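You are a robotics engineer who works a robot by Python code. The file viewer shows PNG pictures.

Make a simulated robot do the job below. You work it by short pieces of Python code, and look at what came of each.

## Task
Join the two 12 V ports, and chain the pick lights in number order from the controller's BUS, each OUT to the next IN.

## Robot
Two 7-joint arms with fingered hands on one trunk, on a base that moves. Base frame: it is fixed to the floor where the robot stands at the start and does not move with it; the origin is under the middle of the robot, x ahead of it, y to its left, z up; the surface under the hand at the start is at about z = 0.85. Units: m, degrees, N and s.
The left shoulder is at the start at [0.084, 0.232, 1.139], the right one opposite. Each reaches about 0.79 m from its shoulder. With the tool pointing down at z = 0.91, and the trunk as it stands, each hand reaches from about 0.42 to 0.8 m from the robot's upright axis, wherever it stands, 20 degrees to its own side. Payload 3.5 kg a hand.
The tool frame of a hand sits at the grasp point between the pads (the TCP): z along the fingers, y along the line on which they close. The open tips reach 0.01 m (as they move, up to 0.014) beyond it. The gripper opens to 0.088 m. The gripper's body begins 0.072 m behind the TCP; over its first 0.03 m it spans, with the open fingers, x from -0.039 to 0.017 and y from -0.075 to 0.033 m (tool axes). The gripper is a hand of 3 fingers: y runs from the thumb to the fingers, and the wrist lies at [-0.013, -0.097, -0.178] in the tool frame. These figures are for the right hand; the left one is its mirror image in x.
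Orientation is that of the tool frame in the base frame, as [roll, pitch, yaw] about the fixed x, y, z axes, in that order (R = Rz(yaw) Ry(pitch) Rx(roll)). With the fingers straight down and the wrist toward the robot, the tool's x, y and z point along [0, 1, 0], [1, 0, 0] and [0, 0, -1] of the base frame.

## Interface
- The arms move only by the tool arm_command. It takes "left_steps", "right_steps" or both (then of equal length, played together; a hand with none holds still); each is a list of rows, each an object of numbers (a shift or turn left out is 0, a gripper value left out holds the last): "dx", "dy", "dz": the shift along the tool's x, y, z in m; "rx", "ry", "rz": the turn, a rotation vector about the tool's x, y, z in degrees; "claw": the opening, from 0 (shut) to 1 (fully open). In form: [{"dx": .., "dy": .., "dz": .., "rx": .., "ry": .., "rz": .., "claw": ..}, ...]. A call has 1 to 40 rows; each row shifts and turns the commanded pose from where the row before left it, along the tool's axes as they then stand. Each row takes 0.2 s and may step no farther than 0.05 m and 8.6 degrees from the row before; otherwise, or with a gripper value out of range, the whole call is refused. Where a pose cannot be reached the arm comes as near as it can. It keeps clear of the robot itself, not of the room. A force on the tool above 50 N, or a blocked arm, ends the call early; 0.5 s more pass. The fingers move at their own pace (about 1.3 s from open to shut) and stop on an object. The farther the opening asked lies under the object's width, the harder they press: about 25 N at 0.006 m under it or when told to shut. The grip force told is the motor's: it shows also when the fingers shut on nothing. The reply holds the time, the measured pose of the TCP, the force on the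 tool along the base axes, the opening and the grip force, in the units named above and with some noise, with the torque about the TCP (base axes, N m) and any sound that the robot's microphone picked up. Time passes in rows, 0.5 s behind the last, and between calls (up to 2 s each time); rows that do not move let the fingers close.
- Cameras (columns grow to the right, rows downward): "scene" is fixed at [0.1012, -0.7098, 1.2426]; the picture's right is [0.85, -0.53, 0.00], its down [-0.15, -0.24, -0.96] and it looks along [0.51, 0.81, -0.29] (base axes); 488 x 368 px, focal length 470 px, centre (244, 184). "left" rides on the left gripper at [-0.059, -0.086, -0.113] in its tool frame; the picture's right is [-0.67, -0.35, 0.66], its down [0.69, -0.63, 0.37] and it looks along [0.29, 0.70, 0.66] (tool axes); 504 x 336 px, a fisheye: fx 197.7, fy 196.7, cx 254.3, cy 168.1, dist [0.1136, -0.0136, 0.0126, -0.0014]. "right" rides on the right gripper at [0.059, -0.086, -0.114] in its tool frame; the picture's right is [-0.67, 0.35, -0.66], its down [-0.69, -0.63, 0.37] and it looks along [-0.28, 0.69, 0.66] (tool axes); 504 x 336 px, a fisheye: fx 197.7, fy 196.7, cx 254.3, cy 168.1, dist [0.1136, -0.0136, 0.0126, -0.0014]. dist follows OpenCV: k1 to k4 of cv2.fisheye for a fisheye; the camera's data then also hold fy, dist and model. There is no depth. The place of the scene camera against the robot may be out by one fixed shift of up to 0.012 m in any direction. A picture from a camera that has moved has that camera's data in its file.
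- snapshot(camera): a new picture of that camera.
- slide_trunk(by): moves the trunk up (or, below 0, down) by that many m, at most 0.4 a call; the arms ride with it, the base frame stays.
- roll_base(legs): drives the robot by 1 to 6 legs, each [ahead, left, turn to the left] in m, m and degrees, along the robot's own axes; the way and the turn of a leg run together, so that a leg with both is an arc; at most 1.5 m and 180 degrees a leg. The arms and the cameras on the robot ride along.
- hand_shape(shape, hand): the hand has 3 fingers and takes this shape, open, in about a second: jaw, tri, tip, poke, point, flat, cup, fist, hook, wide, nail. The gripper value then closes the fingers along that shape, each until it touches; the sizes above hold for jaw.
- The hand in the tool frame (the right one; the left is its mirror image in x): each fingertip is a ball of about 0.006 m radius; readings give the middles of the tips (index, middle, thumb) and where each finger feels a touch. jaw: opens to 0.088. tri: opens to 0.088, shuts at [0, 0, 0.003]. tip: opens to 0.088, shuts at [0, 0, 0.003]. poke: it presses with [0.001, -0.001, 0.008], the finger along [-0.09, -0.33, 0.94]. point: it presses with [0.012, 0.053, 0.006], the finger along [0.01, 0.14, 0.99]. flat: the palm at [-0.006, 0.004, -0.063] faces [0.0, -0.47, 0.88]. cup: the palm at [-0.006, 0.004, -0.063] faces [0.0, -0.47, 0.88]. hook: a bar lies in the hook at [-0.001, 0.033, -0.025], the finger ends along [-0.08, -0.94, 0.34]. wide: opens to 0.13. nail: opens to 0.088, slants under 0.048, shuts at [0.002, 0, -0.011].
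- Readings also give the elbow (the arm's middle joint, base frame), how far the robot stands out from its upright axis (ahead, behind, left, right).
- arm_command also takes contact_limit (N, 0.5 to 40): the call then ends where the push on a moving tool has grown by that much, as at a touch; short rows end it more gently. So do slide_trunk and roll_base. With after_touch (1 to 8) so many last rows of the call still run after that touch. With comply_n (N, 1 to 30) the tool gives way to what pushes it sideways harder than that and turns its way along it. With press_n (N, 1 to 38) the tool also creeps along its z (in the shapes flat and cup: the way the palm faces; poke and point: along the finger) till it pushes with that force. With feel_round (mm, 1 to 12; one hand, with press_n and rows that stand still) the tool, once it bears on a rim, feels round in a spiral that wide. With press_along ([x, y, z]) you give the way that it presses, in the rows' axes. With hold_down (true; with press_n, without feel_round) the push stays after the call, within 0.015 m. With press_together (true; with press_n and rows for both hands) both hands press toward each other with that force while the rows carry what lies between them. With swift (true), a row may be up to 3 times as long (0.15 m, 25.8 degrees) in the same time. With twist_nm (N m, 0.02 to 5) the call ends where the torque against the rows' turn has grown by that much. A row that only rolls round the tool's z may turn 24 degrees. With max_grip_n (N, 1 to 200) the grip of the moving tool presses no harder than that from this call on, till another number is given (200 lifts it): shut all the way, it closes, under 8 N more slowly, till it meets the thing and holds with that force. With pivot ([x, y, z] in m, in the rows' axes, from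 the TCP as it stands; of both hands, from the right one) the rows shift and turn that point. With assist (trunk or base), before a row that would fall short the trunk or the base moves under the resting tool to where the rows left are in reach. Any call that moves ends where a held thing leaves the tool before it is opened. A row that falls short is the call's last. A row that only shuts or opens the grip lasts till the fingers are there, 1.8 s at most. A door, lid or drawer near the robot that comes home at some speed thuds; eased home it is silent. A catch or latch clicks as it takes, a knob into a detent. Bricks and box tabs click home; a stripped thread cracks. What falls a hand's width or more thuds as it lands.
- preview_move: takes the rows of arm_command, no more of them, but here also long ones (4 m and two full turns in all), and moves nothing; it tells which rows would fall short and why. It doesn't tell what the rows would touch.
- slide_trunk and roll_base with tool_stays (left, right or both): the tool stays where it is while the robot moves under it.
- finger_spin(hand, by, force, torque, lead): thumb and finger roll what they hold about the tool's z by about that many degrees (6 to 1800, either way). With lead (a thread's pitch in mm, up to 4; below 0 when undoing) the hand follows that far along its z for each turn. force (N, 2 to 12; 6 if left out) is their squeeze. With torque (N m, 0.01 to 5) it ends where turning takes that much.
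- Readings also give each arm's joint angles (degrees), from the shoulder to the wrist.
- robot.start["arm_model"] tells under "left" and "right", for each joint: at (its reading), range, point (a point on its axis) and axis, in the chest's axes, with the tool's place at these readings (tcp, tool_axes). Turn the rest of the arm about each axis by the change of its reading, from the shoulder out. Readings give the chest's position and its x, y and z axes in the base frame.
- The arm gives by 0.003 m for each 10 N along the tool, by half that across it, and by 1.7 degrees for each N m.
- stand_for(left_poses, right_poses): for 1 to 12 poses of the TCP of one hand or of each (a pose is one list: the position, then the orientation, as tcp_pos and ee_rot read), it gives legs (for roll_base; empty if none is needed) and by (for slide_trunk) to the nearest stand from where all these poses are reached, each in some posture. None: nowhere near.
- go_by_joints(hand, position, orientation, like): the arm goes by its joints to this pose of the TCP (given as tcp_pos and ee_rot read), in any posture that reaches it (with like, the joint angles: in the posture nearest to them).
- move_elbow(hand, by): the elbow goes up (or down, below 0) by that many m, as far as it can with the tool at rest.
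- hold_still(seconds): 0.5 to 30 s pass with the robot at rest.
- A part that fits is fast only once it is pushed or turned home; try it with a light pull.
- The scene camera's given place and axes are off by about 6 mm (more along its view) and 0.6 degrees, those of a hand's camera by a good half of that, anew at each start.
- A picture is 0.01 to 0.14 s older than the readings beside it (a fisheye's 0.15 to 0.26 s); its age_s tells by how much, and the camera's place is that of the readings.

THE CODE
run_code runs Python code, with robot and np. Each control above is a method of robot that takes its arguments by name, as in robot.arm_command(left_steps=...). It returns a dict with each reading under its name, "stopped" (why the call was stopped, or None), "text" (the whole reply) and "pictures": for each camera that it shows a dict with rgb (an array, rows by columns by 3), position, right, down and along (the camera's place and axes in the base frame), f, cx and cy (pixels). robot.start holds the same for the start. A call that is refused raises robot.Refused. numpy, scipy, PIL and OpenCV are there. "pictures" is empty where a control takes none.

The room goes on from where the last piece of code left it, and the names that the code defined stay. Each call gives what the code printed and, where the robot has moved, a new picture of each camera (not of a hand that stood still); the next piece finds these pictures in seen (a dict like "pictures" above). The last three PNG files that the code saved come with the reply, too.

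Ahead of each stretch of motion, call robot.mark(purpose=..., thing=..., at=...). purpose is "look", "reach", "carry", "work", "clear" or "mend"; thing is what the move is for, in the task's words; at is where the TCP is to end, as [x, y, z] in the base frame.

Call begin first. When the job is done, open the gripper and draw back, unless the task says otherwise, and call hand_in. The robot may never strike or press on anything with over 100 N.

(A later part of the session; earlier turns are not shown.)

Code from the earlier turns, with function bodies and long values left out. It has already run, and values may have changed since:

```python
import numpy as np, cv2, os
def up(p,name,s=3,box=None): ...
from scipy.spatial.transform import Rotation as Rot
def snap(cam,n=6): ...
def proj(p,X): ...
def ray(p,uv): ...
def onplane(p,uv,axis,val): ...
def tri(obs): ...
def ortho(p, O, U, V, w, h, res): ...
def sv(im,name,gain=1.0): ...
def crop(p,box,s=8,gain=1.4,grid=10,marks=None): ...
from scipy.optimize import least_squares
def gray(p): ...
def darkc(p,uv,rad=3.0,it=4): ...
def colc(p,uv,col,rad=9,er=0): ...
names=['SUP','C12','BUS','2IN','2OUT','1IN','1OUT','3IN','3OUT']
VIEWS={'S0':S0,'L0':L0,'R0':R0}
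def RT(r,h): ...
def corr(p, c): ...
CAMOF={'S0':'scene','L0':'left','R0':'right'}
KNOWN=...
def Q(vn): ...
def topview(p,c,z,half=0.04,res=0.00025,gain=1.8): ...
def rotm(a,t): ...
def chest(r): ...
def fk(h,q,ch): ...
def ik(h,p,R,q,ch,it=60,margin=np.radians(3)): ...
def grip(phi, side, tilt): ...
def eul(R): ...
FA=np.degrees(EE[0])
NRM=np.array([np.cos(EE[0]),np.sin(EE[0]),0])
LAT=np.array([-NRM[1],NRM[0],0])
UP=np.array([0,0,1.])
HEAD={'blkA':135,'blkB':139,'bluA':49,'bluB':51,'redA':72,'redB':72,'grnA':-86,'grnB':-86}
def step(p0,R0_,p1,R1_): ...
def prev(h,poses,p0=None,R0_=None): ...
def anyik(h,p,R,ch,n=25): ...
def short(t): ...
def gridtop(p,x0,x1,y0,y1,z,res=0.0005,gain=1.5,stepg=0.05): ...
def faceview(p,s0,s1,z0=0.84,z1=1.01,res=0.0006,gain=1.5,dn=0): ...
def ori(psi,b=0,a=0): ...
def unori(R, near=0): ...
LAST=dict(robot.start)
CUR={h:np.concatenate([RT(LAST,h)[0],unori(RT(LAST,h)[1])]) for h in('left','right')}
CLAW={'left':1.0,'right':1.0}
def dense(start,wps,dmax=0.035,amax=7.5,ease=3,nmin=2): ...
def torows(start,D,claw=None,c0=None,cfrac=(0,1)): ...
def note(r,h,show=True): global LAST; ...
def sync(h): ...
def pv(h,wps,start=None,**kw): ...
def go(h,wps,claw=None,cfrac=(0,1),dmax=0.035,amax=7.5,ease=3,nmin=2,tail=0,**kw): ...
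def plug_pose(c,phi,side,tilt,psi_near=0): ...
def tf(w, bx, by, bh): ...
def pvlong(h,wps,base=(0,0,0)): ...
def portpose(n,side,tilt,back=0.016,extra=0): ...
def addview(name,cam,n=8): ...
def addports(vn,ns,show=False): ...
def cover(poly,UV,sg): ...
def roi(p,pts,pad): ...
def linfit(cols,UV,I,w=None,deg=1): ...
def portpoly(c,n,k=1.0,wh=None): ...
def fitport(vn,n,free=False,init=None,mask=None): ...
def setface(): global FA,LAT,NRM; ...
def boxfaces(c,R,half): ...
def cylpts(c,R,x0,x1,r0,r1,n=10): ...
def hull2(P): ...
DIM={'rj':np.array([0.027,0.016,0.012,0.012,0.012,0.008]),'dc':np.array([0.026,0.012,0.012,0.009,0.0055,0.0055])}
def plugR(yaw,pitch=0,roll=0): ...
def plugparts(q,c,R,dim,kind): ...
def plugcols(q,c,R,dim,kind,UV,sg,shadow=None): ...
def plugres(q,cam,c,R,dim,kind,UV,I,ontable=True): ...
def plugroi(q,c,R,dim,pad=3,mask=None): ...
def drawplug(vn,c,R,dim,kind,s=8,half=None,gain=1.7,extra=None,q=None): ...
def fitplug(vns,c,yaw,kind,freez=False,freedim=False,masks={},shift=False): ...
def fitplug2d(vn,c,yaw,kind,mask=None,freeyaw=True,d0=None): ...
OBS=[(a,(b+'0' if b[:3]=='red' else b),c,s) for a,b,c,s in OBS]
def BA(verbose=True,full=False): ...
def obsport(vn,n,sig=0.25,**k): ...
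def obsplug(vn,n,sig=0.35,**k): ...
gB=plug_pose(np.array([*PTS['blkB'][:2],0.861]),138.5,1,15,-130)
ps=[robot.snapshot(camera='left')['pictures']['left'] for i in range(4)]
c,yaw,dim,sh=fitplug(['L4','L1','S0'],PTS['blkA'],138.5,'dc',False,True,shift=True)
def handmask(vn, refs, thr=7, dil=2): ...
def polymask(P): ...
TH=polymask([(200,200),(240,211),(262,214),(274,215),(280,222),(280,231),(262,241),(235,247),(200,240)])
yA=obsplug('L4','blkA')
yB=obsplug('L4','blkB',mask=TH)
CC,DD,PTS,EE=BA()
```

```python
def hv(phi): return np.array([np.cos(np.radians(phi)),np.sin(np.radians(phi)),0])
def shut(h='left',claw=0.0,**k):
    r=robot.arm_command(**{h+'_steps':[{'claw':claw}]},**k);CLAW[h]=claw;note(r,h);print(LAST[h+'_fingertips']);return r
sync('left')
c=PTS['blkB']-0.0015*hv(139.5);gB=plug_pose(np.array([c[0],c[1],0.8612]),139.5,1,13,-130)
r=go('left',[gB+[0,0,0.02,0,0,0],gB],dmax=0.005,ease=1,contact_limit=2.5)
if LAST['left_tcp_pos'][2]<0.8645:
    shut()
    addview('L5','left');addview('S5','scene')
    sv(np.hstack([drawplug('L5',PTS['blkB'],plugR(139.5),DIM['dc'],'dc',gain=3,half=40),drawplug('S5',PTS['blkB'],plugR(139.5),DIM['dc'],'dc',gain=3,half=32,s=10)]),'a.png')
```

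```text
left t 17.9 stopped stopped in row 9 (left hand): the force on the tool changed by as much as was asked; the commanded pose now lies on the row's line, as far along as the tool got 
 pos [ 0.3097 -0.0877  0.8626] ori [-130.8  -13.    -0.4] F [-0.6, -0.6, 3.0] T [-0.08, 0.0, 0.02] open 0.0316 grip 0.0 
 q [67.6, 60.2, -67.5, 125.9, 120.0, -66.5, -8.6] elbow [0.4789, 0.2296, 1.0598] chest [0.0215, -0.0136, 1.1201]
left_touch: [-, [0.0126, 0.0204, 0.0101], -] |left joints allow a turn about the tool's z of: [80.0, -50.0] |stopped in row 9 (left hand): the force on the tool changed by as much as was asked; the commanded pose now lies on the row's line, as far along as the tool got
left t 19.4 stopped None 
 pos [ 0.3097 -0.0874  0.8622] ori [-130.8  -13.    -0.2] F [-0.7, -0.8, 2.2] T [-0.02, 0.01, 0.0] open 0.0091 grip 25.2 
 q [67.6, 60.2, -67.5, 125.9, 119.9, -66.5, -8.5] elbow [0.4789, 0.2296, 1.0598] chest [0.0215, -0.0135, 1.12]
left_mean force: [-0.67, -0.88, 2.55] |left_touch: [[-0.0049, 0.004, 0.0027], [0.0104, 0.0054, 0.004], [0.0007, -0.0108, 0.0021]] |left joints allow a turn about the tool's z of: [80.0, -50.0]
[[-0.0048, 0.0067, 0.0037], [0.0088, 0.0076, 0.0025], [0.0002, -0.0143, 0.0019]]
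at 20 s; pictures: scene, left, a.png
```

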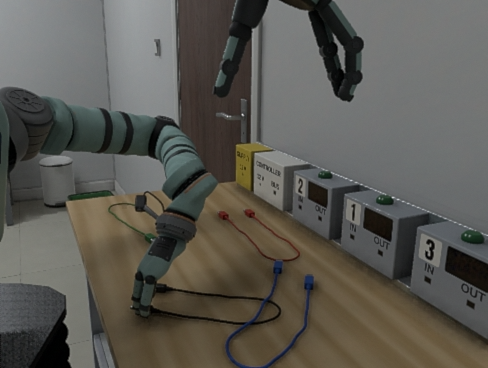

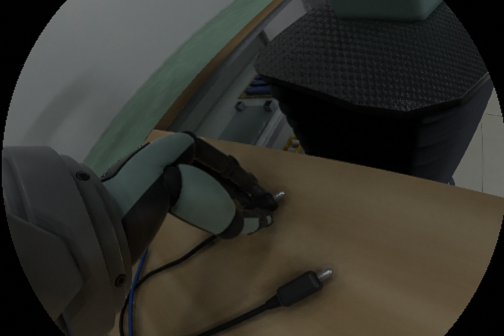

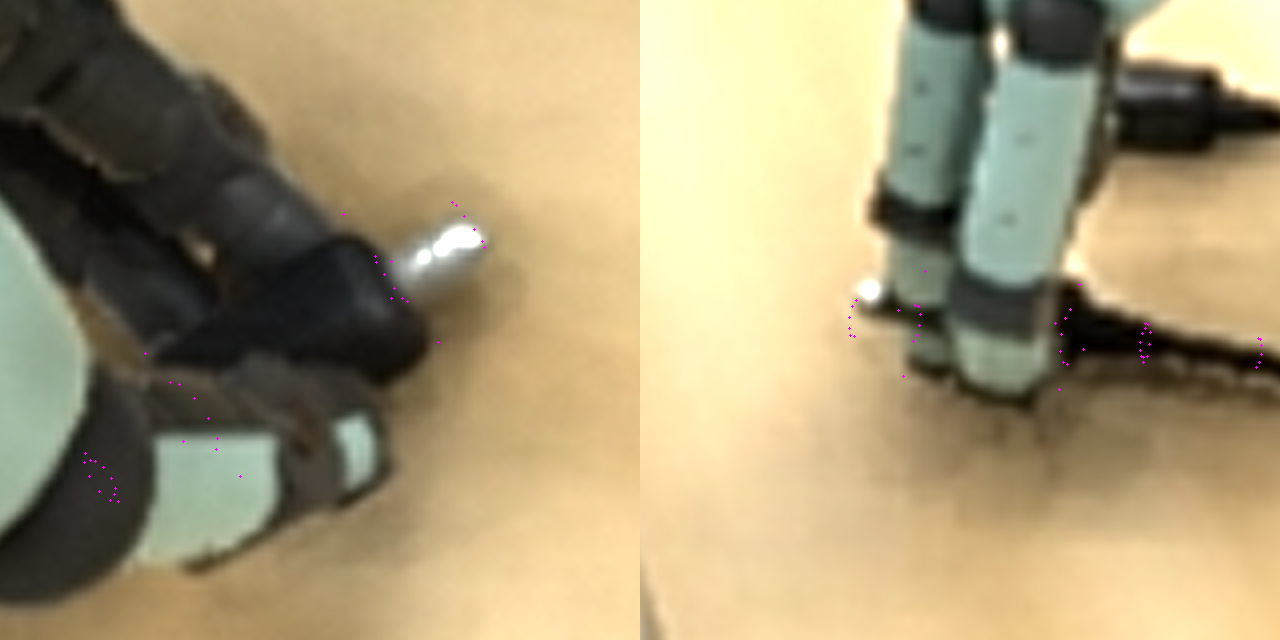

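```python
sync('left')
W1=[[0.303,-0.07,0.895,-128,-13,0],[0.30,0.03,0.955,-110,-13,0],[0.37,0.08,1.0,-70,-13,0]]
SO=plug_pose(PTS['SUP']-0.115*NRM+0.015*UP,FA,1,13,80)
W2=[[0.50,0.14,1.02,-10,-13,0],[0.61,0.30,0.99,55,-13,0],SO]
r=pv('left',W1+W2+[portpose('SUP',1,13,extra=0.015)])
if r['text'].startswith('every'):
    robot.mark(purpose="carry",thing="black 12 V cable, first plug, to the SUPPLY's 12 V port",at=list(map(float,PTS['SUP']-0.014*NRM)))
    go('left',W1,dmax=0.025)
    print(LAST['left_fingertips']);addview('L6','left');addview('S6','scene')
    sv(crop(VIEWS['S6'],(80,150,340,368),s=5),'a.png')
```

```text
preview 36 rows: left hand would fall short: row 5, 6, 7 (row 5: joint 4 at its end ; short by 0.029 m and 5.0 degrees; another posture of the arm reaches the last pose)
at 20 s; pictures: scene
```

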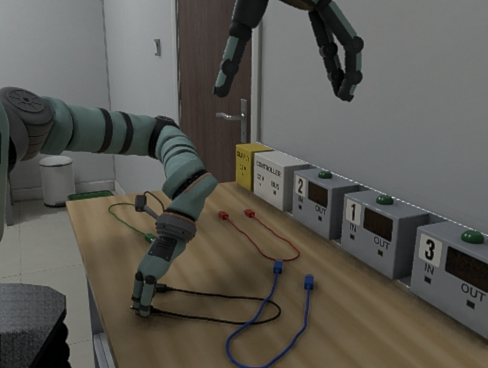

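```python
W1=[[0.305,-0.07,0.893,-131,-13,0],[0.335,0.015,0.94,-127,-13,0],[0.43,0.075,0.99,-85,-13,0]]
W2=[[0.53,0.15,1.02,-15,-13,0],[0.62,0.30,0.99,55,-13,0],SO]
r=pv('left',W1+W2+[portpose('SUP',1,13,extra=0.015)])
if r['text'].startswith('every'):
    robot.mark(purpose="carry",thing="black 12 V cable, first plug, to the SUPPLY's 12 V port",at=list(map(float,PTS['SUP']-0.014*NRM)))
    go('left',W1,dmax=0.025)
    print(LAST['left_fingertips']);addview('L6','left');addview('S6','scene')
    sv(crop(VIEWS['S6'],(80,150,340,368),s=5),'a.png')
```

```text
preview 38 rows: every row is in reach
left t 22.7 stopped None 
 pos [0.4297 0.0753 0.9898] ori [-84.8 -12.6  -0.3] F [0.0, -0.7, -0.1] T [-0.03, -0.03, 0.0] open 0.0059 grip 24.7 
 q [57.7, 119.7, -53.6, 133.3, 154.7, -51.3, -23.5] elbow [0.3196, 0.4084, 1.2479] chest [0.0219, -0.0115, 1.119]
left_touch: [[-0.0054, 0.0035, 0.0043], [0.0099, 0.0046, 0.003], [0.0001, -0.01, 0.0025]] |left joints allow a turn about the tool's z of: [20.0, -40.0]
[[-0.0048, 0.0067, 0.0037], [0.0103, 0.0072, 0.0034], [0.0006, -0.0125, 0.002]]
at 24 s; pictures: scene, left, a.png
```

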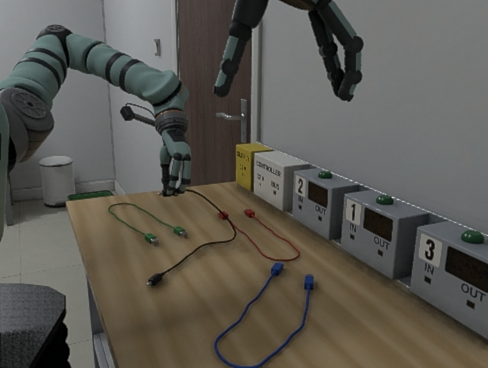

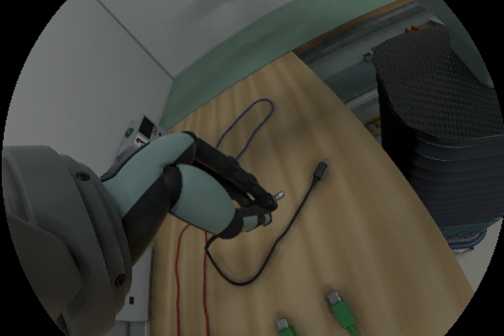

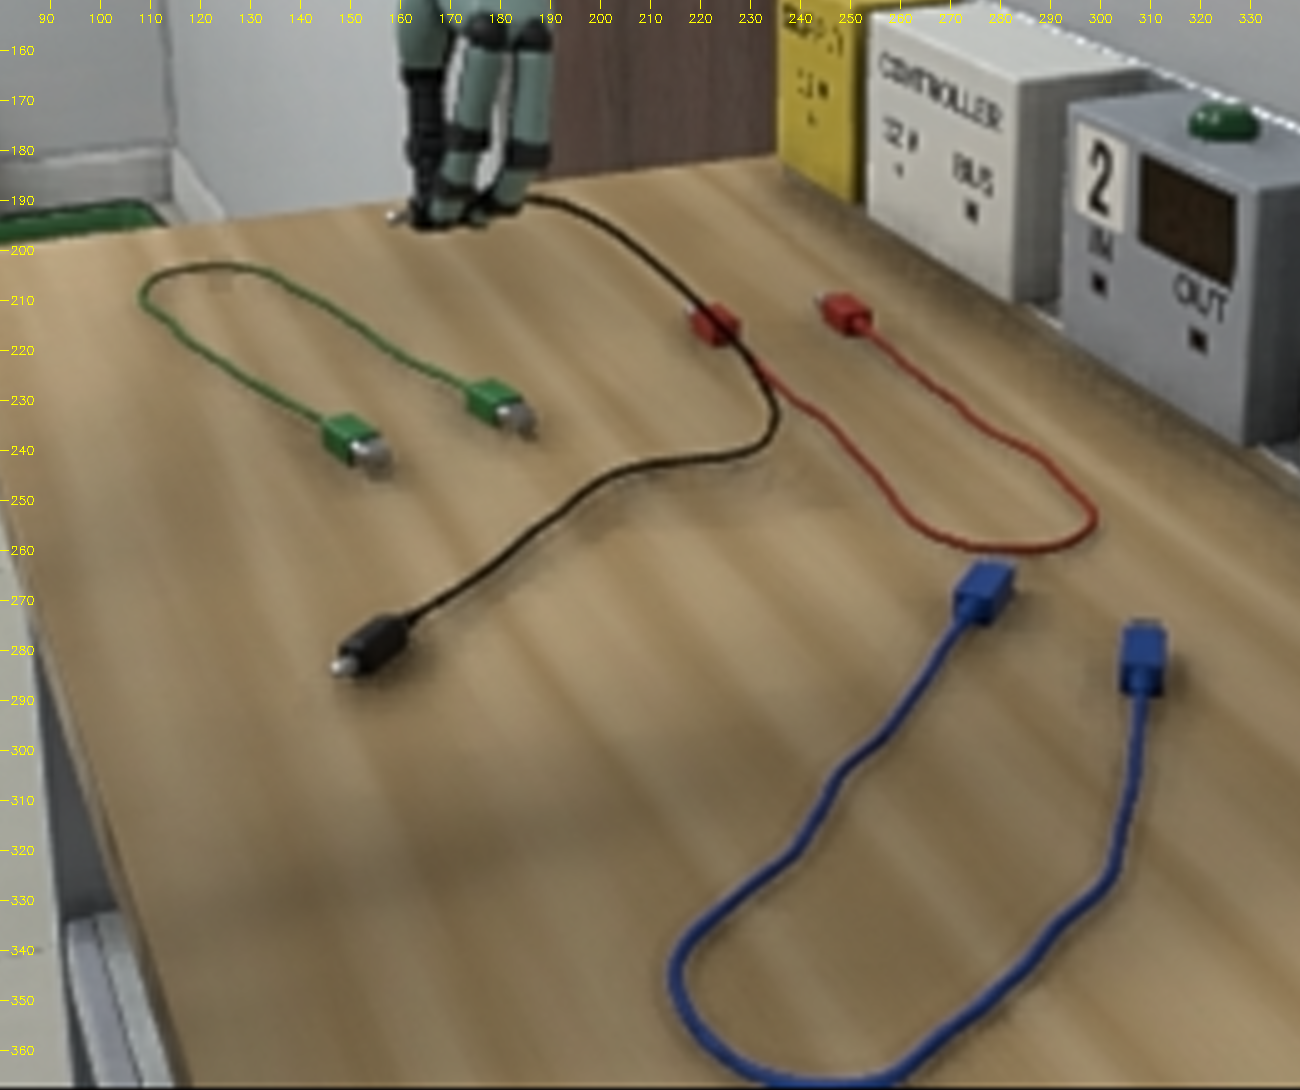

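```python
W2=[[0.53,0.15,1.06,-15,-13,0],[0.62,0.31,1.03,55,-13,0],SO]
r=pv('left',W2+[portpose('SUP',1,13,extra=0.015)])
if r['text'].startswith('every'):
    go('left',W2,dmax=0.025)
    print(LAST['left_fingertips']);addview('L7','left');addview('S7','scene')
    sv(crop(VIEWS['S7'],(80,110,340,300),s=5),'a.png');sv(crop(VIEWS['L7'],(200,100,480,320),s=4,gain=1.8,marks=[proj(Q('L7'),PTS[n]) for n in names]),'b.png')
```

```text
preview 29 rows: every row is in reach
left t 30.3 stopped None 
 pos [0.6707 0.392  0.9175] ori [ 82.5 -13.1   0.2] F [0.2, 0.3, -0.4] T [0.0, 0.02, -0.02] open 0.0055 grip 24.7 
 q [31.0, 109.3, -45.5, 94.2, 93.4, -86.9, 155.4] elbow [0.3554, 0.4054, 1.2017] chest [0.0224, -0.011, 1.1192]
left_touch: [[-0.0048, 0.0039, 0.0035], [0.0099, 0.0044, 0.0017], [-0.0012, -0.0105, 0.0015]] |left joints allow a turn about the tool's z of: [210.0, -20.0]
[[-0.0048, 0.0067, 0.0037], [0.0103, 0.0068, 0.0024], [-0.0013, -0.0127, 0.0016]]
at 30 s; pictures: scene, left, a.png, b.png
```

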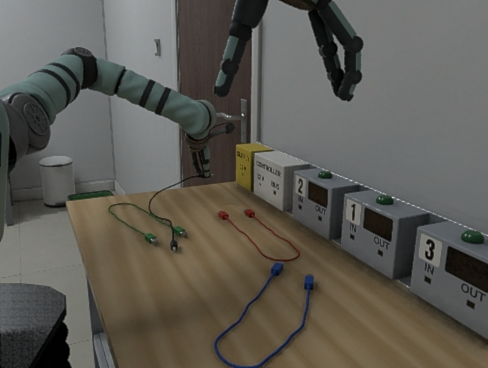

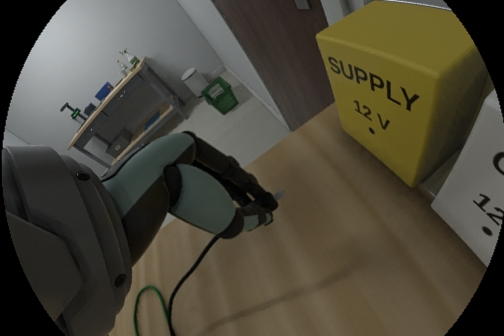

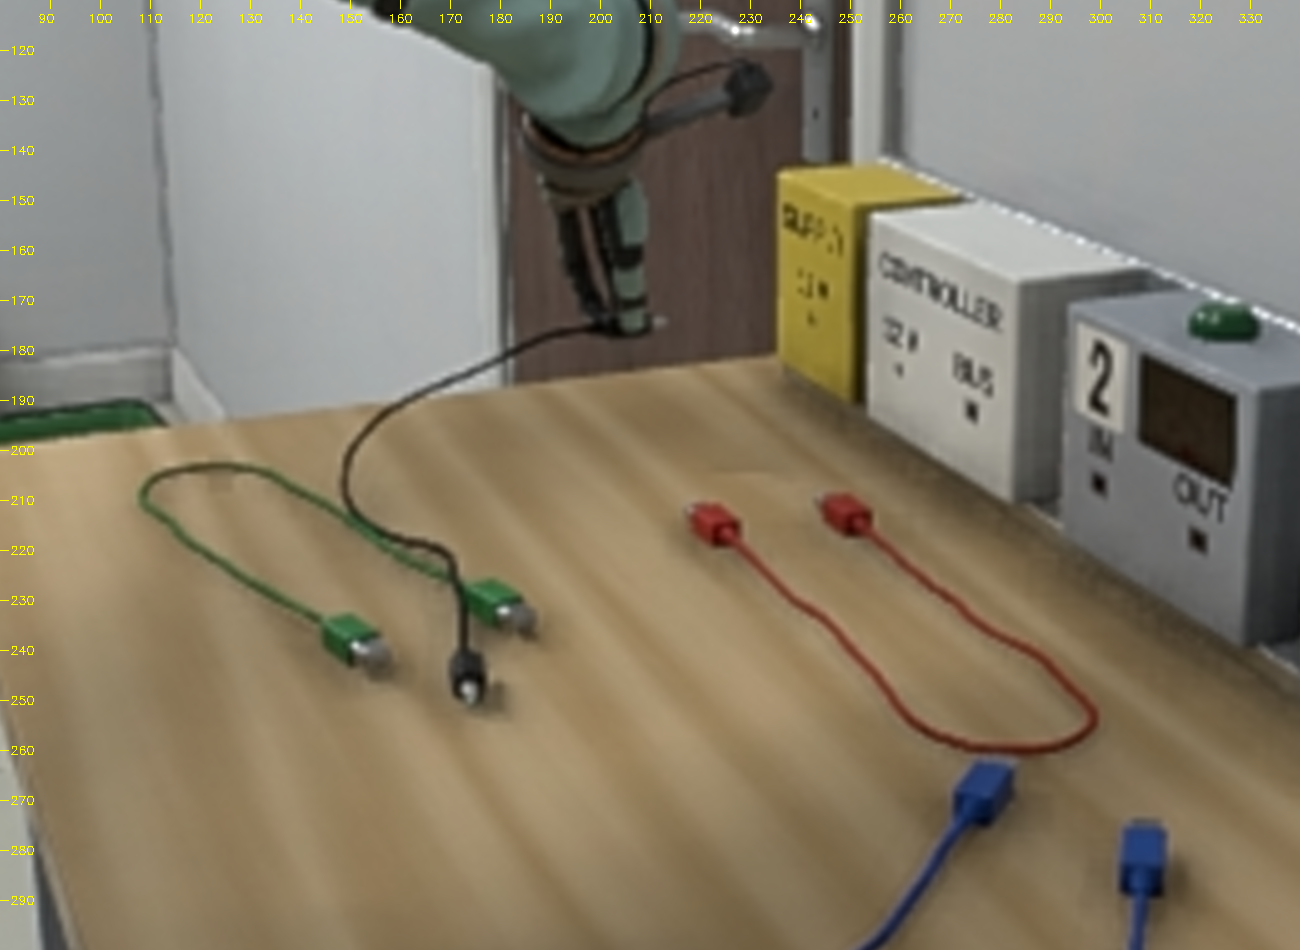

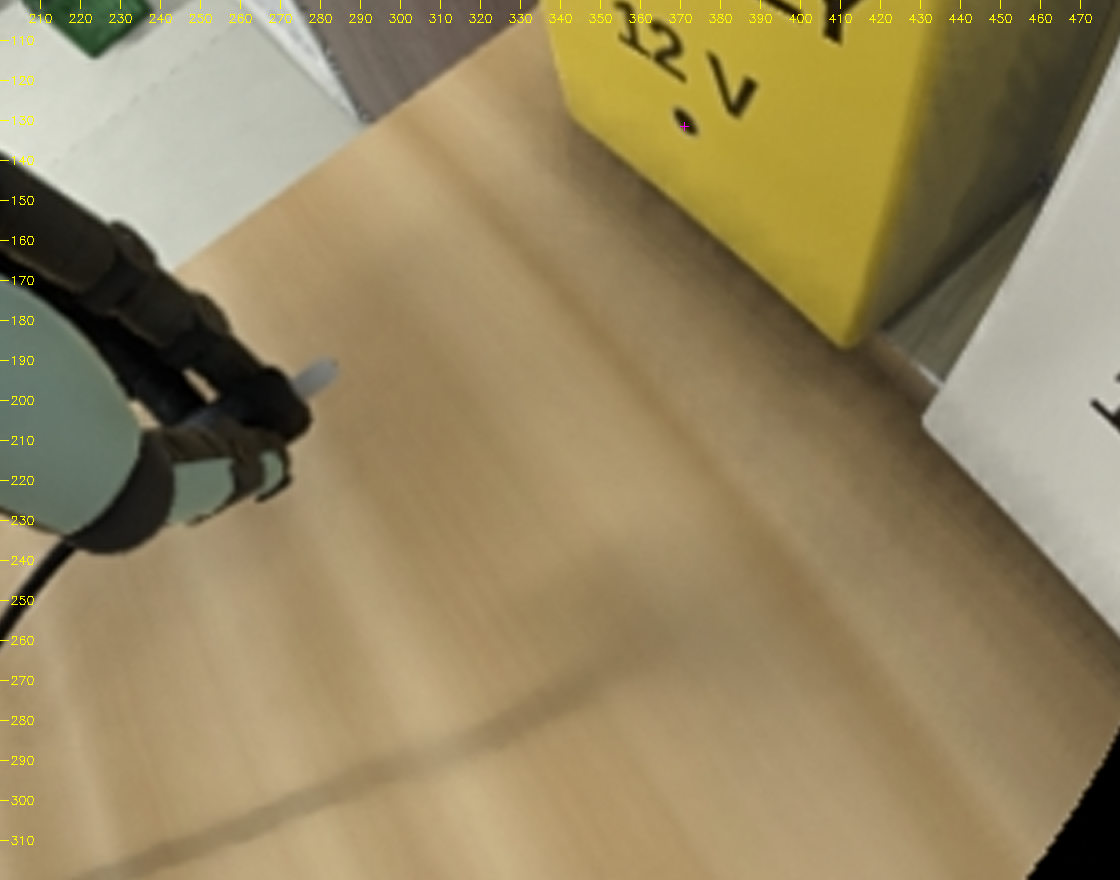

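```python
obsport('L7','SUP');obsport('L7','C12',0.4)
print(fitport('L7','SUP',True))
CC,DD,PTS,EE=BA();setface()
def toolpose(vn,h='left'):
    # the tool pose that belongs to the picture, with that view's correction
    p,R=RT(VIEWS[vn]['state'],h);return p,R
def camtool(vn,h='left'):
    p,R=toolpose(vn,h);q=corr(VIEWS[vn],CC[CAMOF[vn]]);q=dict(q)
    q['position']=R.T@(q['position']-p)
    for k in('right','down','along'):q[k]=R.T@q[k]
    return q
for v in('L5','L6','L7'): print(camtool(v)['position'].round(4),camtool(v)['along'].round(4))
p5,R5=toolpose('L5');cT=R5.T@(PTS['blkB']-p5);RTl=R5.T@plugR(139.5);print('plug in tool from table',cT.round(4),RTl.round(3))
sv(np.vstack([np.hstack([crop(VIEWS[v],(250,180,295,222),s=11,gain=2.6,grid=5) for v in('L5','L6','L7')]),np.hstack([crop(VIEWS['S5'],(120,290,165,332),s=11,gain=2.6,grid=5),crop(VIEWS['S6'],(150,172,195,214),s=11,gain=2.2,grid=5),crop(VIEWS['S7'],(180,153,225,195),s=11,gain=2.2,grid=5)])]),'a.png')
```

```text
L7 SUP [371.2 130.3] off [ 0.24 -1.05] rms 2.2
L7 C12 [486.4 230.5] off [2.2  0.37] rms 30.0
(array([371.24377684, 130.34989531]), array([ 0.26593363, -1.02599893,  6.43507353,  8.5       ]), np.float64(2.0937353440016238))
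cost 28.7 295 {'scene': ([-9.5, -6.5, -7.8], [0.19, 0.74, -0.35]), 'left': ([3.6, 0.4, -4.5], [-0.03, 0.47, 0.01]), 'right': ([0.0, -1.5, 1.7], [0.06, -0.26, -0.09])}
face -7.54 [0.7286 0.9017 0.8564] {'SUP': [0.7849, 0.3767, 0.9018], 'C12': [0.7703, 0.2673, 0.9018], 'BUS': [0.76, 0.1884, 0.9018], '2IN': [0.7441, 0.0693, 0.9017], '2OUT': [0.7337, -0.0097, 0.9017], '1IN': [0.7193, -0.1186, 0.9017], '1OUT': [0.7088, -0.1977, 0.9017], '3IN': [0.6944, -0.3067, 0.9017], '3OUT': [0.684, -0.386, 0.9017]}
[('S0', 'known', [1.4, 0.4])]
[-0.0627 -0.0898 -0.1143] [0.279  0.692  0.6658]
[-0.0604 -0.0889 -0.1149] [0.2795 0.6899 0.6678]
[-0.0629 -0.0917 -0.1142] [0.281  0.6917 0.6652]
plug in tool from table [-0.0002 -0.0014  0.006 ] [[-0.974  0.005 -0.225]
 [ 0.004  1.     0.003]
 [ 0.225  0.002 -0.974]]
at 30 s; pictures: a.png
```

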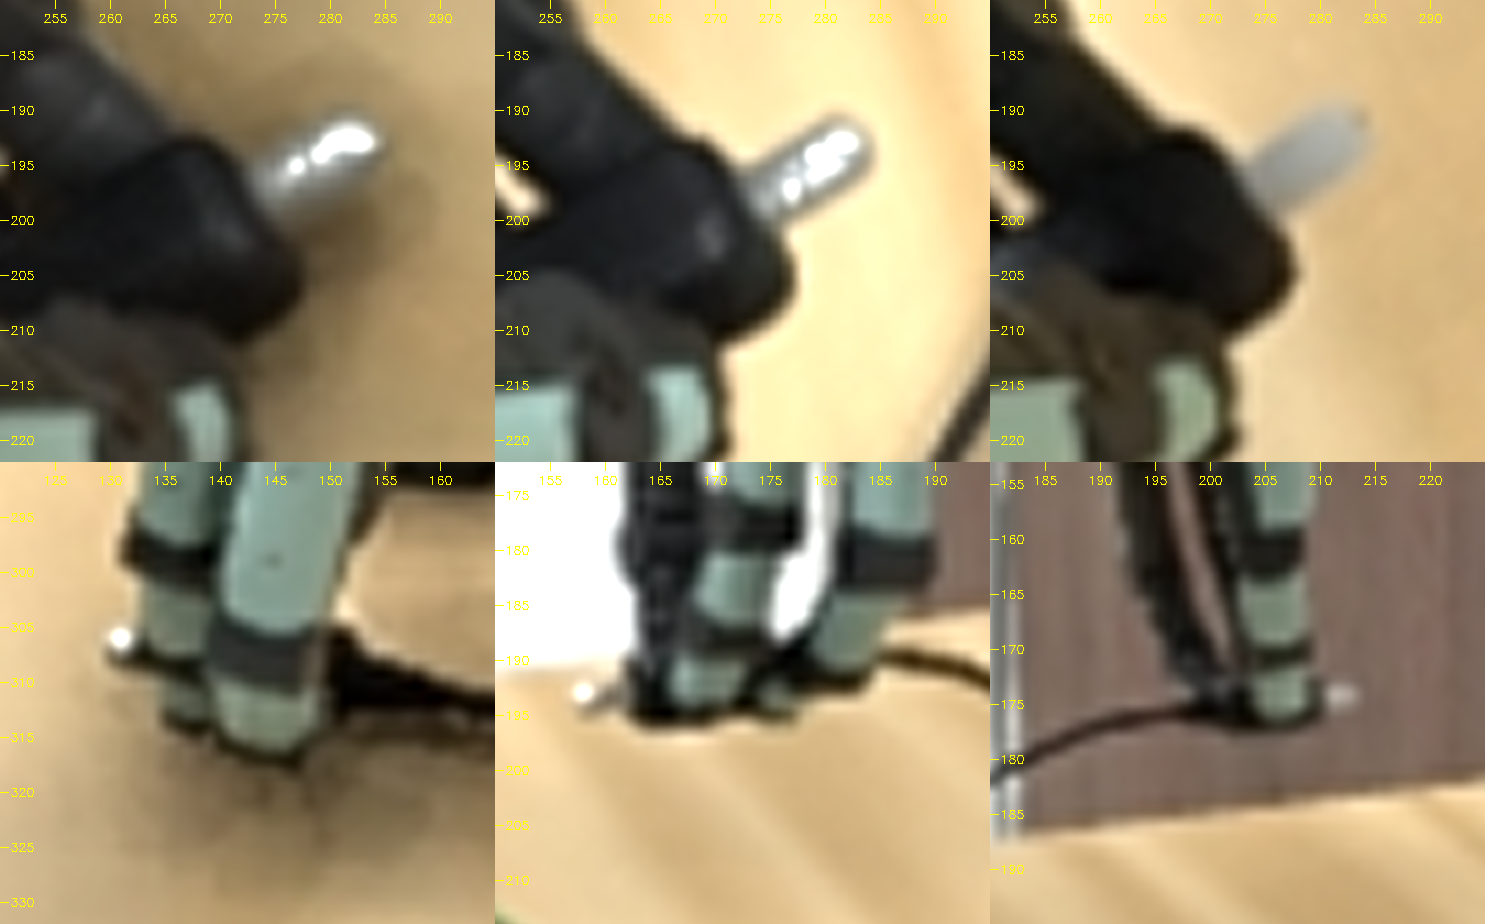

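```python
OBS=[o for o in OBS if not(o[0]=='L7' and o[1]=='C12')]
def border(p): return cv2.dilate((p['rgbf'].max(2)<6).astype(np.uint8),np.ones((5,5),np.uint8))>0
BORD=np.zeros((336,504),bool);yy,xx=np.mgrid[:336,:504];BORD=np.hypot(xx-254.3,yy-168.1)>248
obsport('L7','C12',0.4,mask=BORD)
CC,DD,PTS,EE=BA();setface()
for v in('L0','L1','L2'):
    if 'state' not in VIEWS[v]: VIEWS[v]['state']=robot.start
def handeye():
    cs=[camtool(v) for v in VIEWS if CAMOF[v]=='left'];t=np.array([c['position'] for c in cs])
    Rm=Rot.from_matrix([np.stack([c['right'],c['down'],c['along']],1) for c in cs])
    print('hand-eye',t.mean(0).round(4),t.std(0).round(4),np.degrees((Rm*Rm.mean().inv()).as_rotvec()).std(0).round(2))
    return t.mean(0),Rm.mean().as_matrix()
HE=handeye()
def toolcam():
    q=dict(VIEWS['L0']);q['position']=HE[0];q['right'],q['down'],q['along']=HE[1].T;return q
def toolfromcam(vn):
    q=Q(vn);M=np.stack([q['right'],q['down'],q['along']],1);R=M@HE[1].T;return q['position']-R@HE[0],R
for v in('L2','L3','L4','L5','L6','L7'):
    p,R=toolfromcam(v);p2,R2=toolpose(v);print(v,((p-p2)*1e3).round(1),np.degrees(Rot.from_matrix(R@R2.T).as_rotvec()).round(2))
tq=toolcam()
for v,uv in(('L5',(283.0,193.0)),('L6',(282.6,192.9)),('L7',(283.0,191.5))):
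    print(v,'tip end on y=-3mm',onplane(tq,uv,1,-0.003).round(4))
for lv,sv_,uvl,uvs in(('L5','S5',(283.0,193.0),(130.0,307.0)),('L6','S6',(282.6,192.9),(157.7,193.7)),('L7','S7',(283.0,191.5),(213.0,174.2))):
    X,e=tri([(Q(lv),uvl),(Q(sv_),uvs)]);p,R=toolfromcam(lv);print(lv,X.round(4),(R.T@(X-p)).round(4),e)
print('from table',(cT+0.022*RTl[:,0]).round(4))
```

```text
L7 C12 [486.7 230.7] off [0.37 0.24] rms 5.8
cost 29.0 295 {'scene': ([-9.5, -6.5, -7.8], [0.19, 0.74, -0.35]), 'left': ([3.6, 0.4, -4.5], [-0.03, 0.48, 0.01]), 'right': ([0.0, -1.5, 1.7], [0.06, -0.26, -0.09])}
face -7.54 [0.7286 0.9018 0.8564] {'SUP': [0.7849, 0.3767, 0.9018], 'C12': [0.7703, 0.2672, 0.9018], 'BUS': [0.7599, 0.1883, 0.9018], '2IN': [0.7441, 0.0693, 0.9018], '2OUT': [0.7337, -0.0097, 0.9017], '1IN': [0.7192, -0.1186, 0.9018], '1OUT': [0.7088, -0.1977, 0.9017], '3IN': [0.6944, -0.3067, 0.9017], '3OUT': [0.6839, -0.386, 0.9017]}
[('S0', 'known', [1.4, 0.4])]
hand-eye [-0.062  -0.0903 -0.1142] [0.0009 0.0012 0.0005] [0.07 0.06 0.07]
L2 [-0.1 -0.7 -0.2] [0.09 0.05 0.07]
L3 [0.5 0.1 0.2] [0.   0.09 0.  ]
L4 [0.3 0.1 0.5] [-0.07 -0.   -0.07]
L5 [-1.   0.   0.3] [-0.03  0.03 -0.07]
L6 [ 1.7 -1.1  0.2] [ 0.13  0.01 -0.07]
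L7 [ 0.5 -1.3 -0.1] [0.05 0.03 0.08]
L5 tip end on y=-3mm [-0.02   -0.003   0.0119]
L6 tip end on y=-3mm [-0.0199 -0.003   0.0114]
L7 tip end on y=-3mm [-0.0212 -0.003   0.0104]
L5 [ 0.2945 -0.0691  0.858 ] [-0.021  -0.0046  0.0095] [array([ 0.2, -0.3]), array([0.2, 0. ])]
L6 [0.4081 0.0771 0.9855] [-0.0214 -0.005   0.0093] [array([ 1. , -0.1]), array([ 0.4, -0.2])]
L7 [0.6941 0.3846 0.9114] [-0.0216 -0.003   0.0112] [array([ 0.9, -0. ]), array([-0.3, -0.1])]
from table [-0.0217 -0.0013  0.011 ]
at 30 s; pictures: none, as the robot has not moved
```

```python
def synccam(vn):
    p,R=toolfromcam(vn);CUR['left']=np.concatenate([p,unori(R,CUR['left'][3])]);return CUR['left']
def tippose(port,tipT,o,gap):
    R=ori(*o);return np.concatenate([PTS[port]-gap*NRM-R@tipT,o])
TIP=np.array([-0.0213,-0.0033,0.0102]);O=[FA+90,-13,0]
print(synccam('L7').round(4))
w1=tippose('SUP',TIP,O,0.045);w2=tippose('SUP',TIP,O,0.006);print(w2.round(4))
go('left',[w1+[0,0,0.002,0,0,0],w2],dmax=0.018)
addview('L8','left');addview('S8','scene')
p,R=toolfromcam('L8');d=p+R@TIP-PTS['SUP'];print('tip-port n,s,z mm',np.round(np.array([d@NRM,d@LAT,d[2]])*1e3,1),unori(R,80).round(1))
sv(np.hstack([crop(VIEWS['S8'],(220,150,265,195),s=14,gain=2,grid=5,marks=[proj(Q('S8'),p+R@TIP),proj(Q('S8'),PTS['SUP'])]),crop(VIEWS['L8'],(250,160,313,223),s=10,gain=2.2,grid=5,marks=[proj(Q('L8'),p+R@TIP),proj(Q('L8'),PTS['SUP'])])]),'a.png')
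```

```text
[  0.6712   0.3907   0.9174  82.5707 -13.059    0.1521]
[  0.7565   0.3838   0.9069  82.4582 -13.       0.    ]
left t 32.0 stopped None 
 pos [0.7559 0.3858 0.9072] ori [ 82.5 -13.   -0.1] F [-0.3, 0.8, 0.0] T [0.02, 0.0, 0.02] open 0.0054 grip 25.1 
 q [44.9, 88.4, -42.2, 67.5, 85.0, -97.6, 143.2] elbow [0.413, 0.368, 1.1171] chest [0.022, -0.0114, 1.1192]
left_touch: [[-0.0045, 0.0033, 0.0032], [0.0092, 0.0049, 0.0025], [0.001, -0.0105, 0.0018]] |left joints allow a turn about the tool's z of: [70.0, -40.0]
tip-port n,s,z mm [-6.5  2.1  1.3] [ 82.6 -13.1  -0.1]
at 32 s; pictures: scene, left, a.png
```

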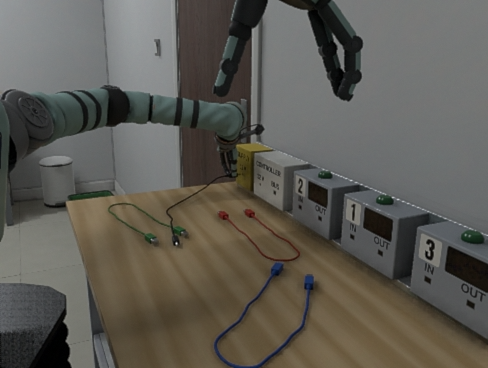

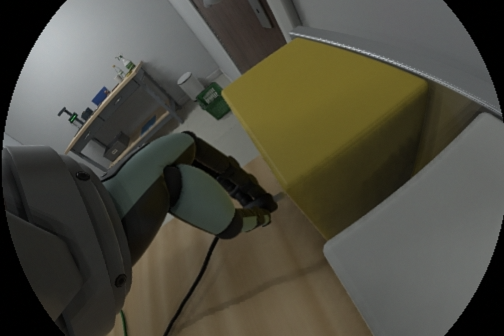

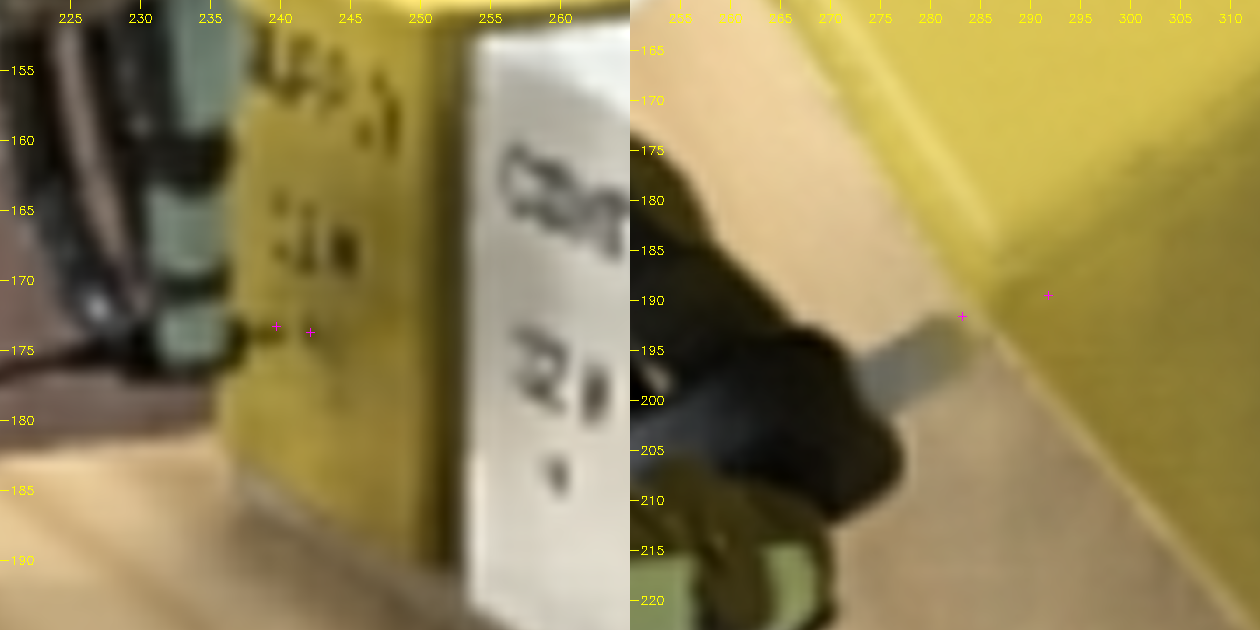

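```python
def press(force=15,feel=4,n=3):
    R=ori(*CUR['left'][3:]);a=R.T@NRM;p0=np.array(LAST['left_tcp_pos'])
    r=robot.arm_command(left_steps=[{'dx':0.0}]*n,press_n=force,press_along=[float(x) for x in a],feel_round=feel)
    note(r,'left');d=np.array(LAST['left_tcp_pos'])-p0;print('moved n,s,z mm',np.round(np.array([d@NRM,d@LAT,d[2]])*1e3,1),LAST['left_fingertips']);sync('left');return r
robot.mark(purpose="work",thing="press the black plug into the SUPPLY's 12 V port",at=list(map(float,tippose('SUP',TIP,O,-0.0095)[:3])))
go('left',[CUR['left']+np.concatenate([0.003*NRM-0.0007*LAT,[0,0,0]])],nmin=1,ease=1,dmax=0.01)
r=press()
addview('L9','left');addview('S9','scene')
p,R=toolfromcam('L9');d=p+R@TIP-PTS['SUP'];print('tip-port n,s,z mm',np.round(np.array([d@NRM,d@LAT,d[2]])*1e3,1),unori(R,80).round(1))
sv(np.hstack([crop(VIEWS['S9'],(220,150,265,195),s=14,gain=2,grid=5,marks=[proj(Q('S9'),PTS['SUP'])]),crop(VIEWS['L9'],(230,170,293,233),s=10,gain=2.2,grid=5)]),'a.png')
```

```text
left t 33.0 stopped None 
 pos [0.7592 0.3845 0.9069] ori [ 82.5 -13.1  -0.1] F [-0.2, -0.9, 0.5] T [0.0, 0.01, 0.03] open 0.0053 grip 25.1 
 q [45.6, 87.7, -42.2, 66.6, 84.5, -97.8, 142.9] elbow [0.416, 0.3662, 1.1187] chest [0.022, -0.0114, 1.1192]
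left_touch: [[-0.0045, 0.0038, 0.0033], [0.008, 0.0032, 0.0031], [-0.0003, -0.0097, 0.002]] |left joints allow a turn about the tool's z of: [70.0, -40.0]
left t 50.9 stopped None 
 pos [0.7674 0.3836 0.9085] ori [81.5 -8.8  0.7] F [-8.2, 0.8, 1.9] T [0.01, 0.03, -0.05] open 0.0045 grip 24.6 
 q [50.7, 82.5, -41.3, 56.9, 83.9, -101.2, 134.5] elbow [0.4345, 0.3419, 1.1051] chest [0.0218, -0.0123, 1.1207]
left_mean force: [-6.06, 0.18, -0.1] |left_touch: [[-0.0058, 0.0031, 0.004], [0.0096, 0.0031, 0.0019], [0.0004, -0.0101, 0.0016]] |left joints allow a turn about the tool's z of: [70.0, -20.0] |the left tool went since the first touch: [0.0033, -0.0003, 0.0008]
moved n,s,z mm [8.2 0.2 1.6] [[-0.0051, 0.006, 0.0046], [0.0101, 0.0074, 0.0033], [-0.0004, -0.0136, 0.0019]]
tip-port n,s,z mm [ 5.2  1.6 -0.8] [81.5 -8.7  0.8]
at 51 s; pictures: scene, left, a.png
```

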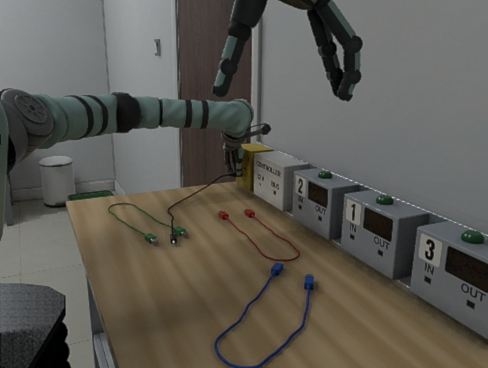

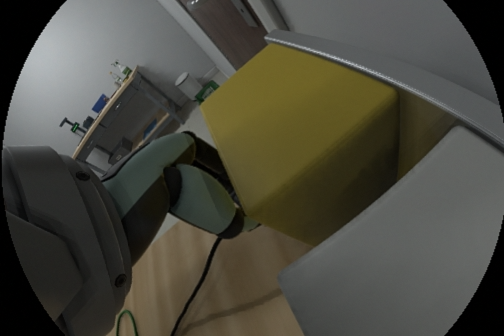

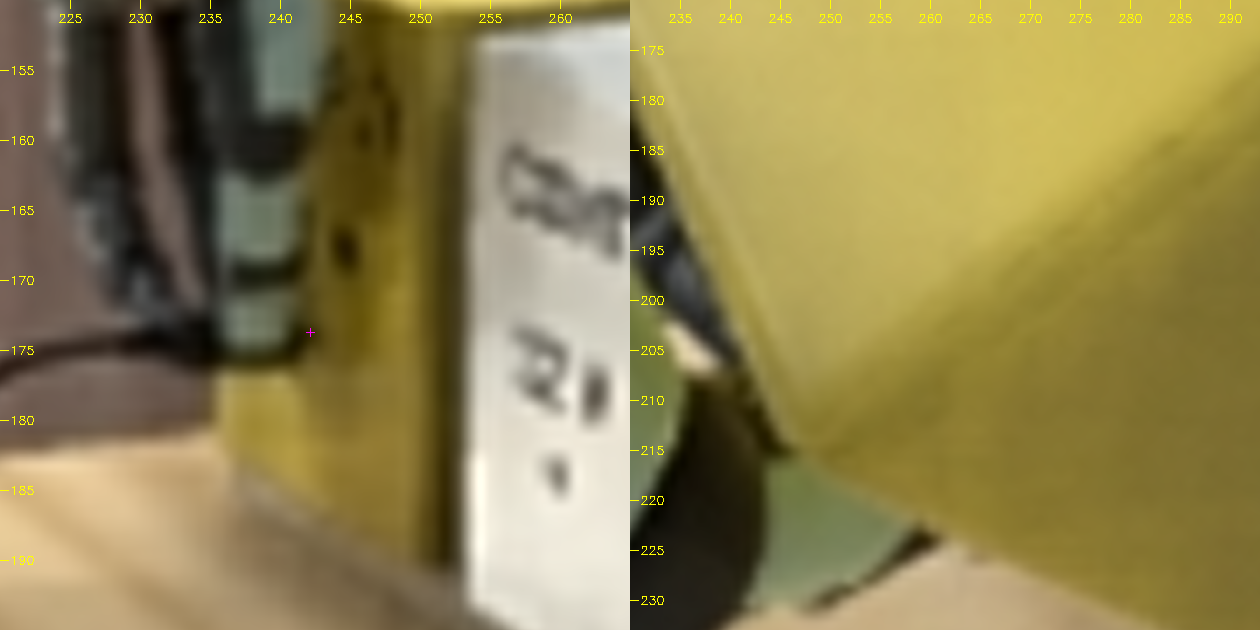

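```python
addview('S9','scene',24)
sv(np.vstack([np.hstack([crop(VIEWS[v],(195,165,285,260),s=7,gain=3.2,grid=10) for v in('L8','L9')]),np.hstack([crop(VIEWS[v],(218,162,248,184),s=21,gain=2.6,grid=5) for v in('S8','S9')])]),'a.png')
print(r['text'])
```

```text
time_s: 50.9
left_tcp_pos: [0.7674, 0.3836, 0.9085]
left_ee_rot: [-179.3, 8.8, 171.5]
left_wrist_force: [-8.2, 0.8, 1.9]
left_mean force: [-6.06, 0.18, -0.1]
left_ft_torque: [0.01, 0.03, -0.05]
left_opening: 0.0045
left_finger_force: 24.6
left_shape: jaw
left_fingertips: [[-0.0051, 0.006, 0.0046], [0.0101, 0.0074, 0.0033], [-0.0004, -0.0136, 0.0019]]
left_touch: [[-0.0058, 0.0031, 0.004], [0.0096, 0.0031, 0.0019], [0.0004, -0.0101, 0.0016]]
left_joint angles: [50.7, 82.5, -41.3, 56.9, 83.9, -101.2, 134.5]
left_elbow: [0.4345, 0.3419, 1.1051]
right_tcp_pos: [0.3289, -0.3984, 1.2189]
right_ee_rot: [-179.9, 0.0, 60.2]
right_wrist_force: [-0.6, -0.4, 0.4]
right_mean force: [-0.06, 0.05, -0.01]
right_ft_torque: [-0.02, 0.02, 0.0]
right_opening: 0.0876
right_finger_force: 0.3
right_shape: jaw
right_fingertips: [[0.0047, 0.0485, 0.0018], [-0.0093, 0.0499, 0.0027], [-0.0004, -0.0493, 0.0012]]
right_joint angles: [123.6, 75.1, -68.8, 106.4, -123.8, 112.2, -156.5]
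right_elbow: [0.0105, -0.5001, 1.2888]
left joints allow a turn about the tool's z of: [70.0, -20.0]
the left tool went since the first touch: [0.0033, -0.0003, 0.0008]
trunk travel left (down, up): [-0.198, 0.256]
robot x, y, heading: [0.0009, 0.001, -29.9]
stands out: [0.568, 0.256, 0.751, 0.492]
chest position: [0.0218, -0.0123, 1.1207]
chest axes: [[0.8546, -0.4891, -0.1745], [0.4967, 0.8679, -0.0002], [0.1516, -0.0865, 0.9847]]
at 51 s; pictures: a.png
```

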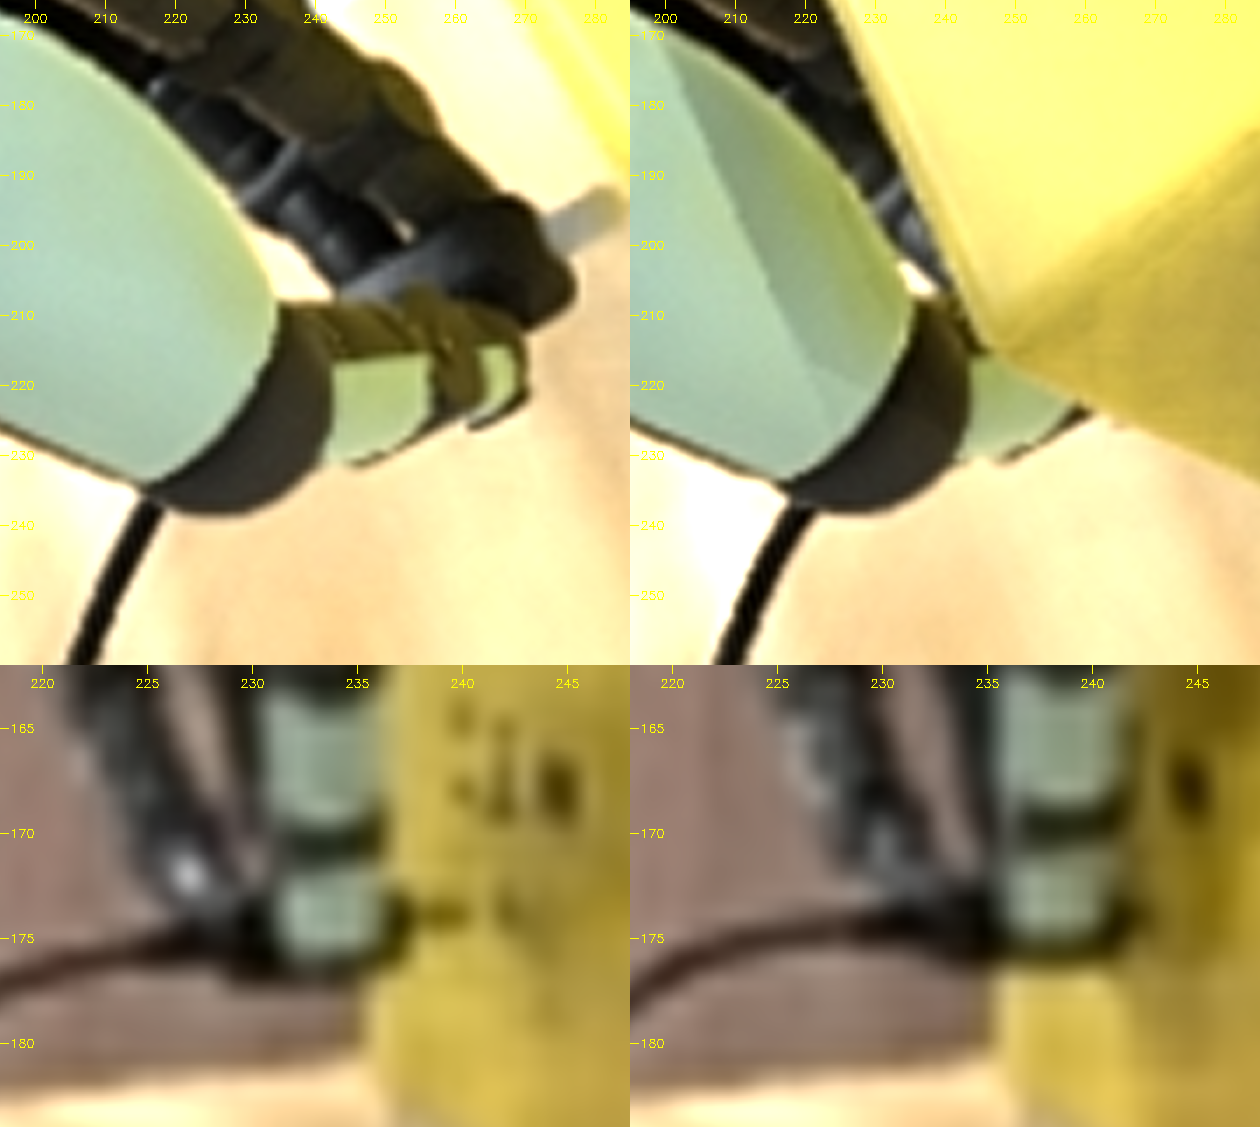

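```python
r=robot.hold_still(seconds=0.5);note(r,'left');print(LAST['left_fingertips'])
def jac(q,ch):
    pp,RR,P,A=fk('left',q,ch);return np.vstack([np.cross(A,pp-P).T,A.T]),pp,RR
q_=np.radians(LAST['left_joint angles']);J,pp,RR=jac(q_,chest(LAST));print('fk',pp.round(4),unori(RR,80).round(1))
print('joint torques per 10 N along -n',(J[:3].T@(-10*NRM)).round(2))
```

```text
left t 51.4 stopped None 
 pos [0.7674 0.3836 0.9085] ori [81.5 -8.8  0.7] F [-8.6, 1.0, 1.6] T [-0.02, 0.04, 0.0] open 0.0046 grip 24.7 
 q [50.8, 82.4, -41.4, 56.8, 83.8, -101.3, 134.5] elbow [0.4321, 0.3448, 1.1055] chest [0.0216, -0.0122, 1.1207]
left_mean force: [-8.36, 0.64, 1.21] |left_touch: [[-0.0048, 0.0034, 0.0041], [0.0096, 0.0025, 0.0022], [-0.0002, -0.011, 0.002]]
[[-0.0051, 0.006, 0.0046], [0.0101, 0.0074, 0.0033], [-0.0004, -0.0136, 0.0019]]
fk [0.7663 0.3848 0.9117] [81.5 -8.8  0.7]
joint torques per 10 N along -n [-2.76  0.78 -1.45 -0.82  0.3  -1.42 -0.28]
at 51 s; pictures: scene
```

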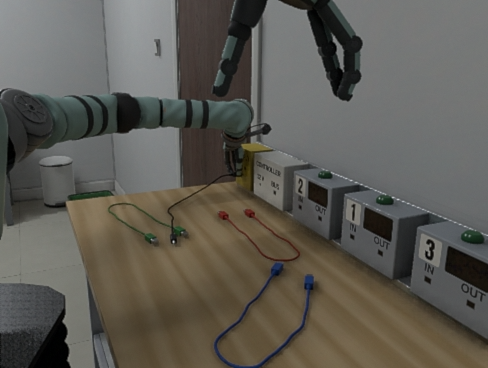

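```python
def push(force,dtilt=0,dyaw=0,n=6,still=3,**k):
    st=CUR['left'].copy();en=st.copy();en[4]+=dtilt;en[3]+=dyaw
    D=[st+(en-st)*(i+1)/n for i in range(n)];rows=torows(st,D)+[{'dx':0.0}]*still
    a=ori(*st[3:]).T@NRM;p0=np.array(LAST['left_tcp_pos'])
    r=robot.arm_command(left_steps=rows,press_n=force,press_along=[float(x) for x in a],**k)
    note(r,'left');d=np.array(LAST['left_tcp_pos'])-p0;print('moved n,s,z mm',np.round(np.array([d@NRM,d@LAT,d[2]])*1e3,1),LAST['left_fingertips'],'TCP to face',round(EE[1]-np.array(LAST['left_tcp_pos'])@NRM,4));sync('left');return r
sync('left')
r=push(16,-5,1)
addview('L10','left');addview('S10','scene',16)
sv(np.vstack([np.hstack([crop(VIEWS[v],(195,165,285,260),s=7,gain=3.2,grid=10) for v in('L9','L10')]),np.hstack([crop(VIEWS[v],(218,162,248,184),s=21,gain=2.6,grid=5) for v in('S9','S10')])]),'a.png')
```

```text
left t 53.5 stopped None 
 pos [0.7732 0.382  0.9071] ori [ 82.4 -13.9   0.6] F [-13.4, 0.1, -1.4] T [-0.01, 0.03, -0.02] open 0.0046 grip 25.2 
 q [48.1, 84.0, -40.9, 60.4, 81.6, -96.7, 138.8] elbow [0.4259, 0.3546, 1.1051] chest [0.0203, -0.0115, 1.1202]
left_mean force: [-11.23, 0.1, -0.66] |left_touch: [[-0.0056, 0.0032, 0.0045], [0.0103, 0.0034, 0.0027], [0.0012, -0.0114, 0.0018]] |left joints allow a turn about the tool's z of: [70.0, -30.0] |heard: snap
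moved n,s,z mm [ 6.  -0.8 -1.4] [[-0.0051, 0.006, 0.0046], [0.0092, 0.0077, 0.0022], [0.0007, -0.0143, 0.0028]] TCP to face 0.0122
at 53 s; pictures: scene, left, a.png
```

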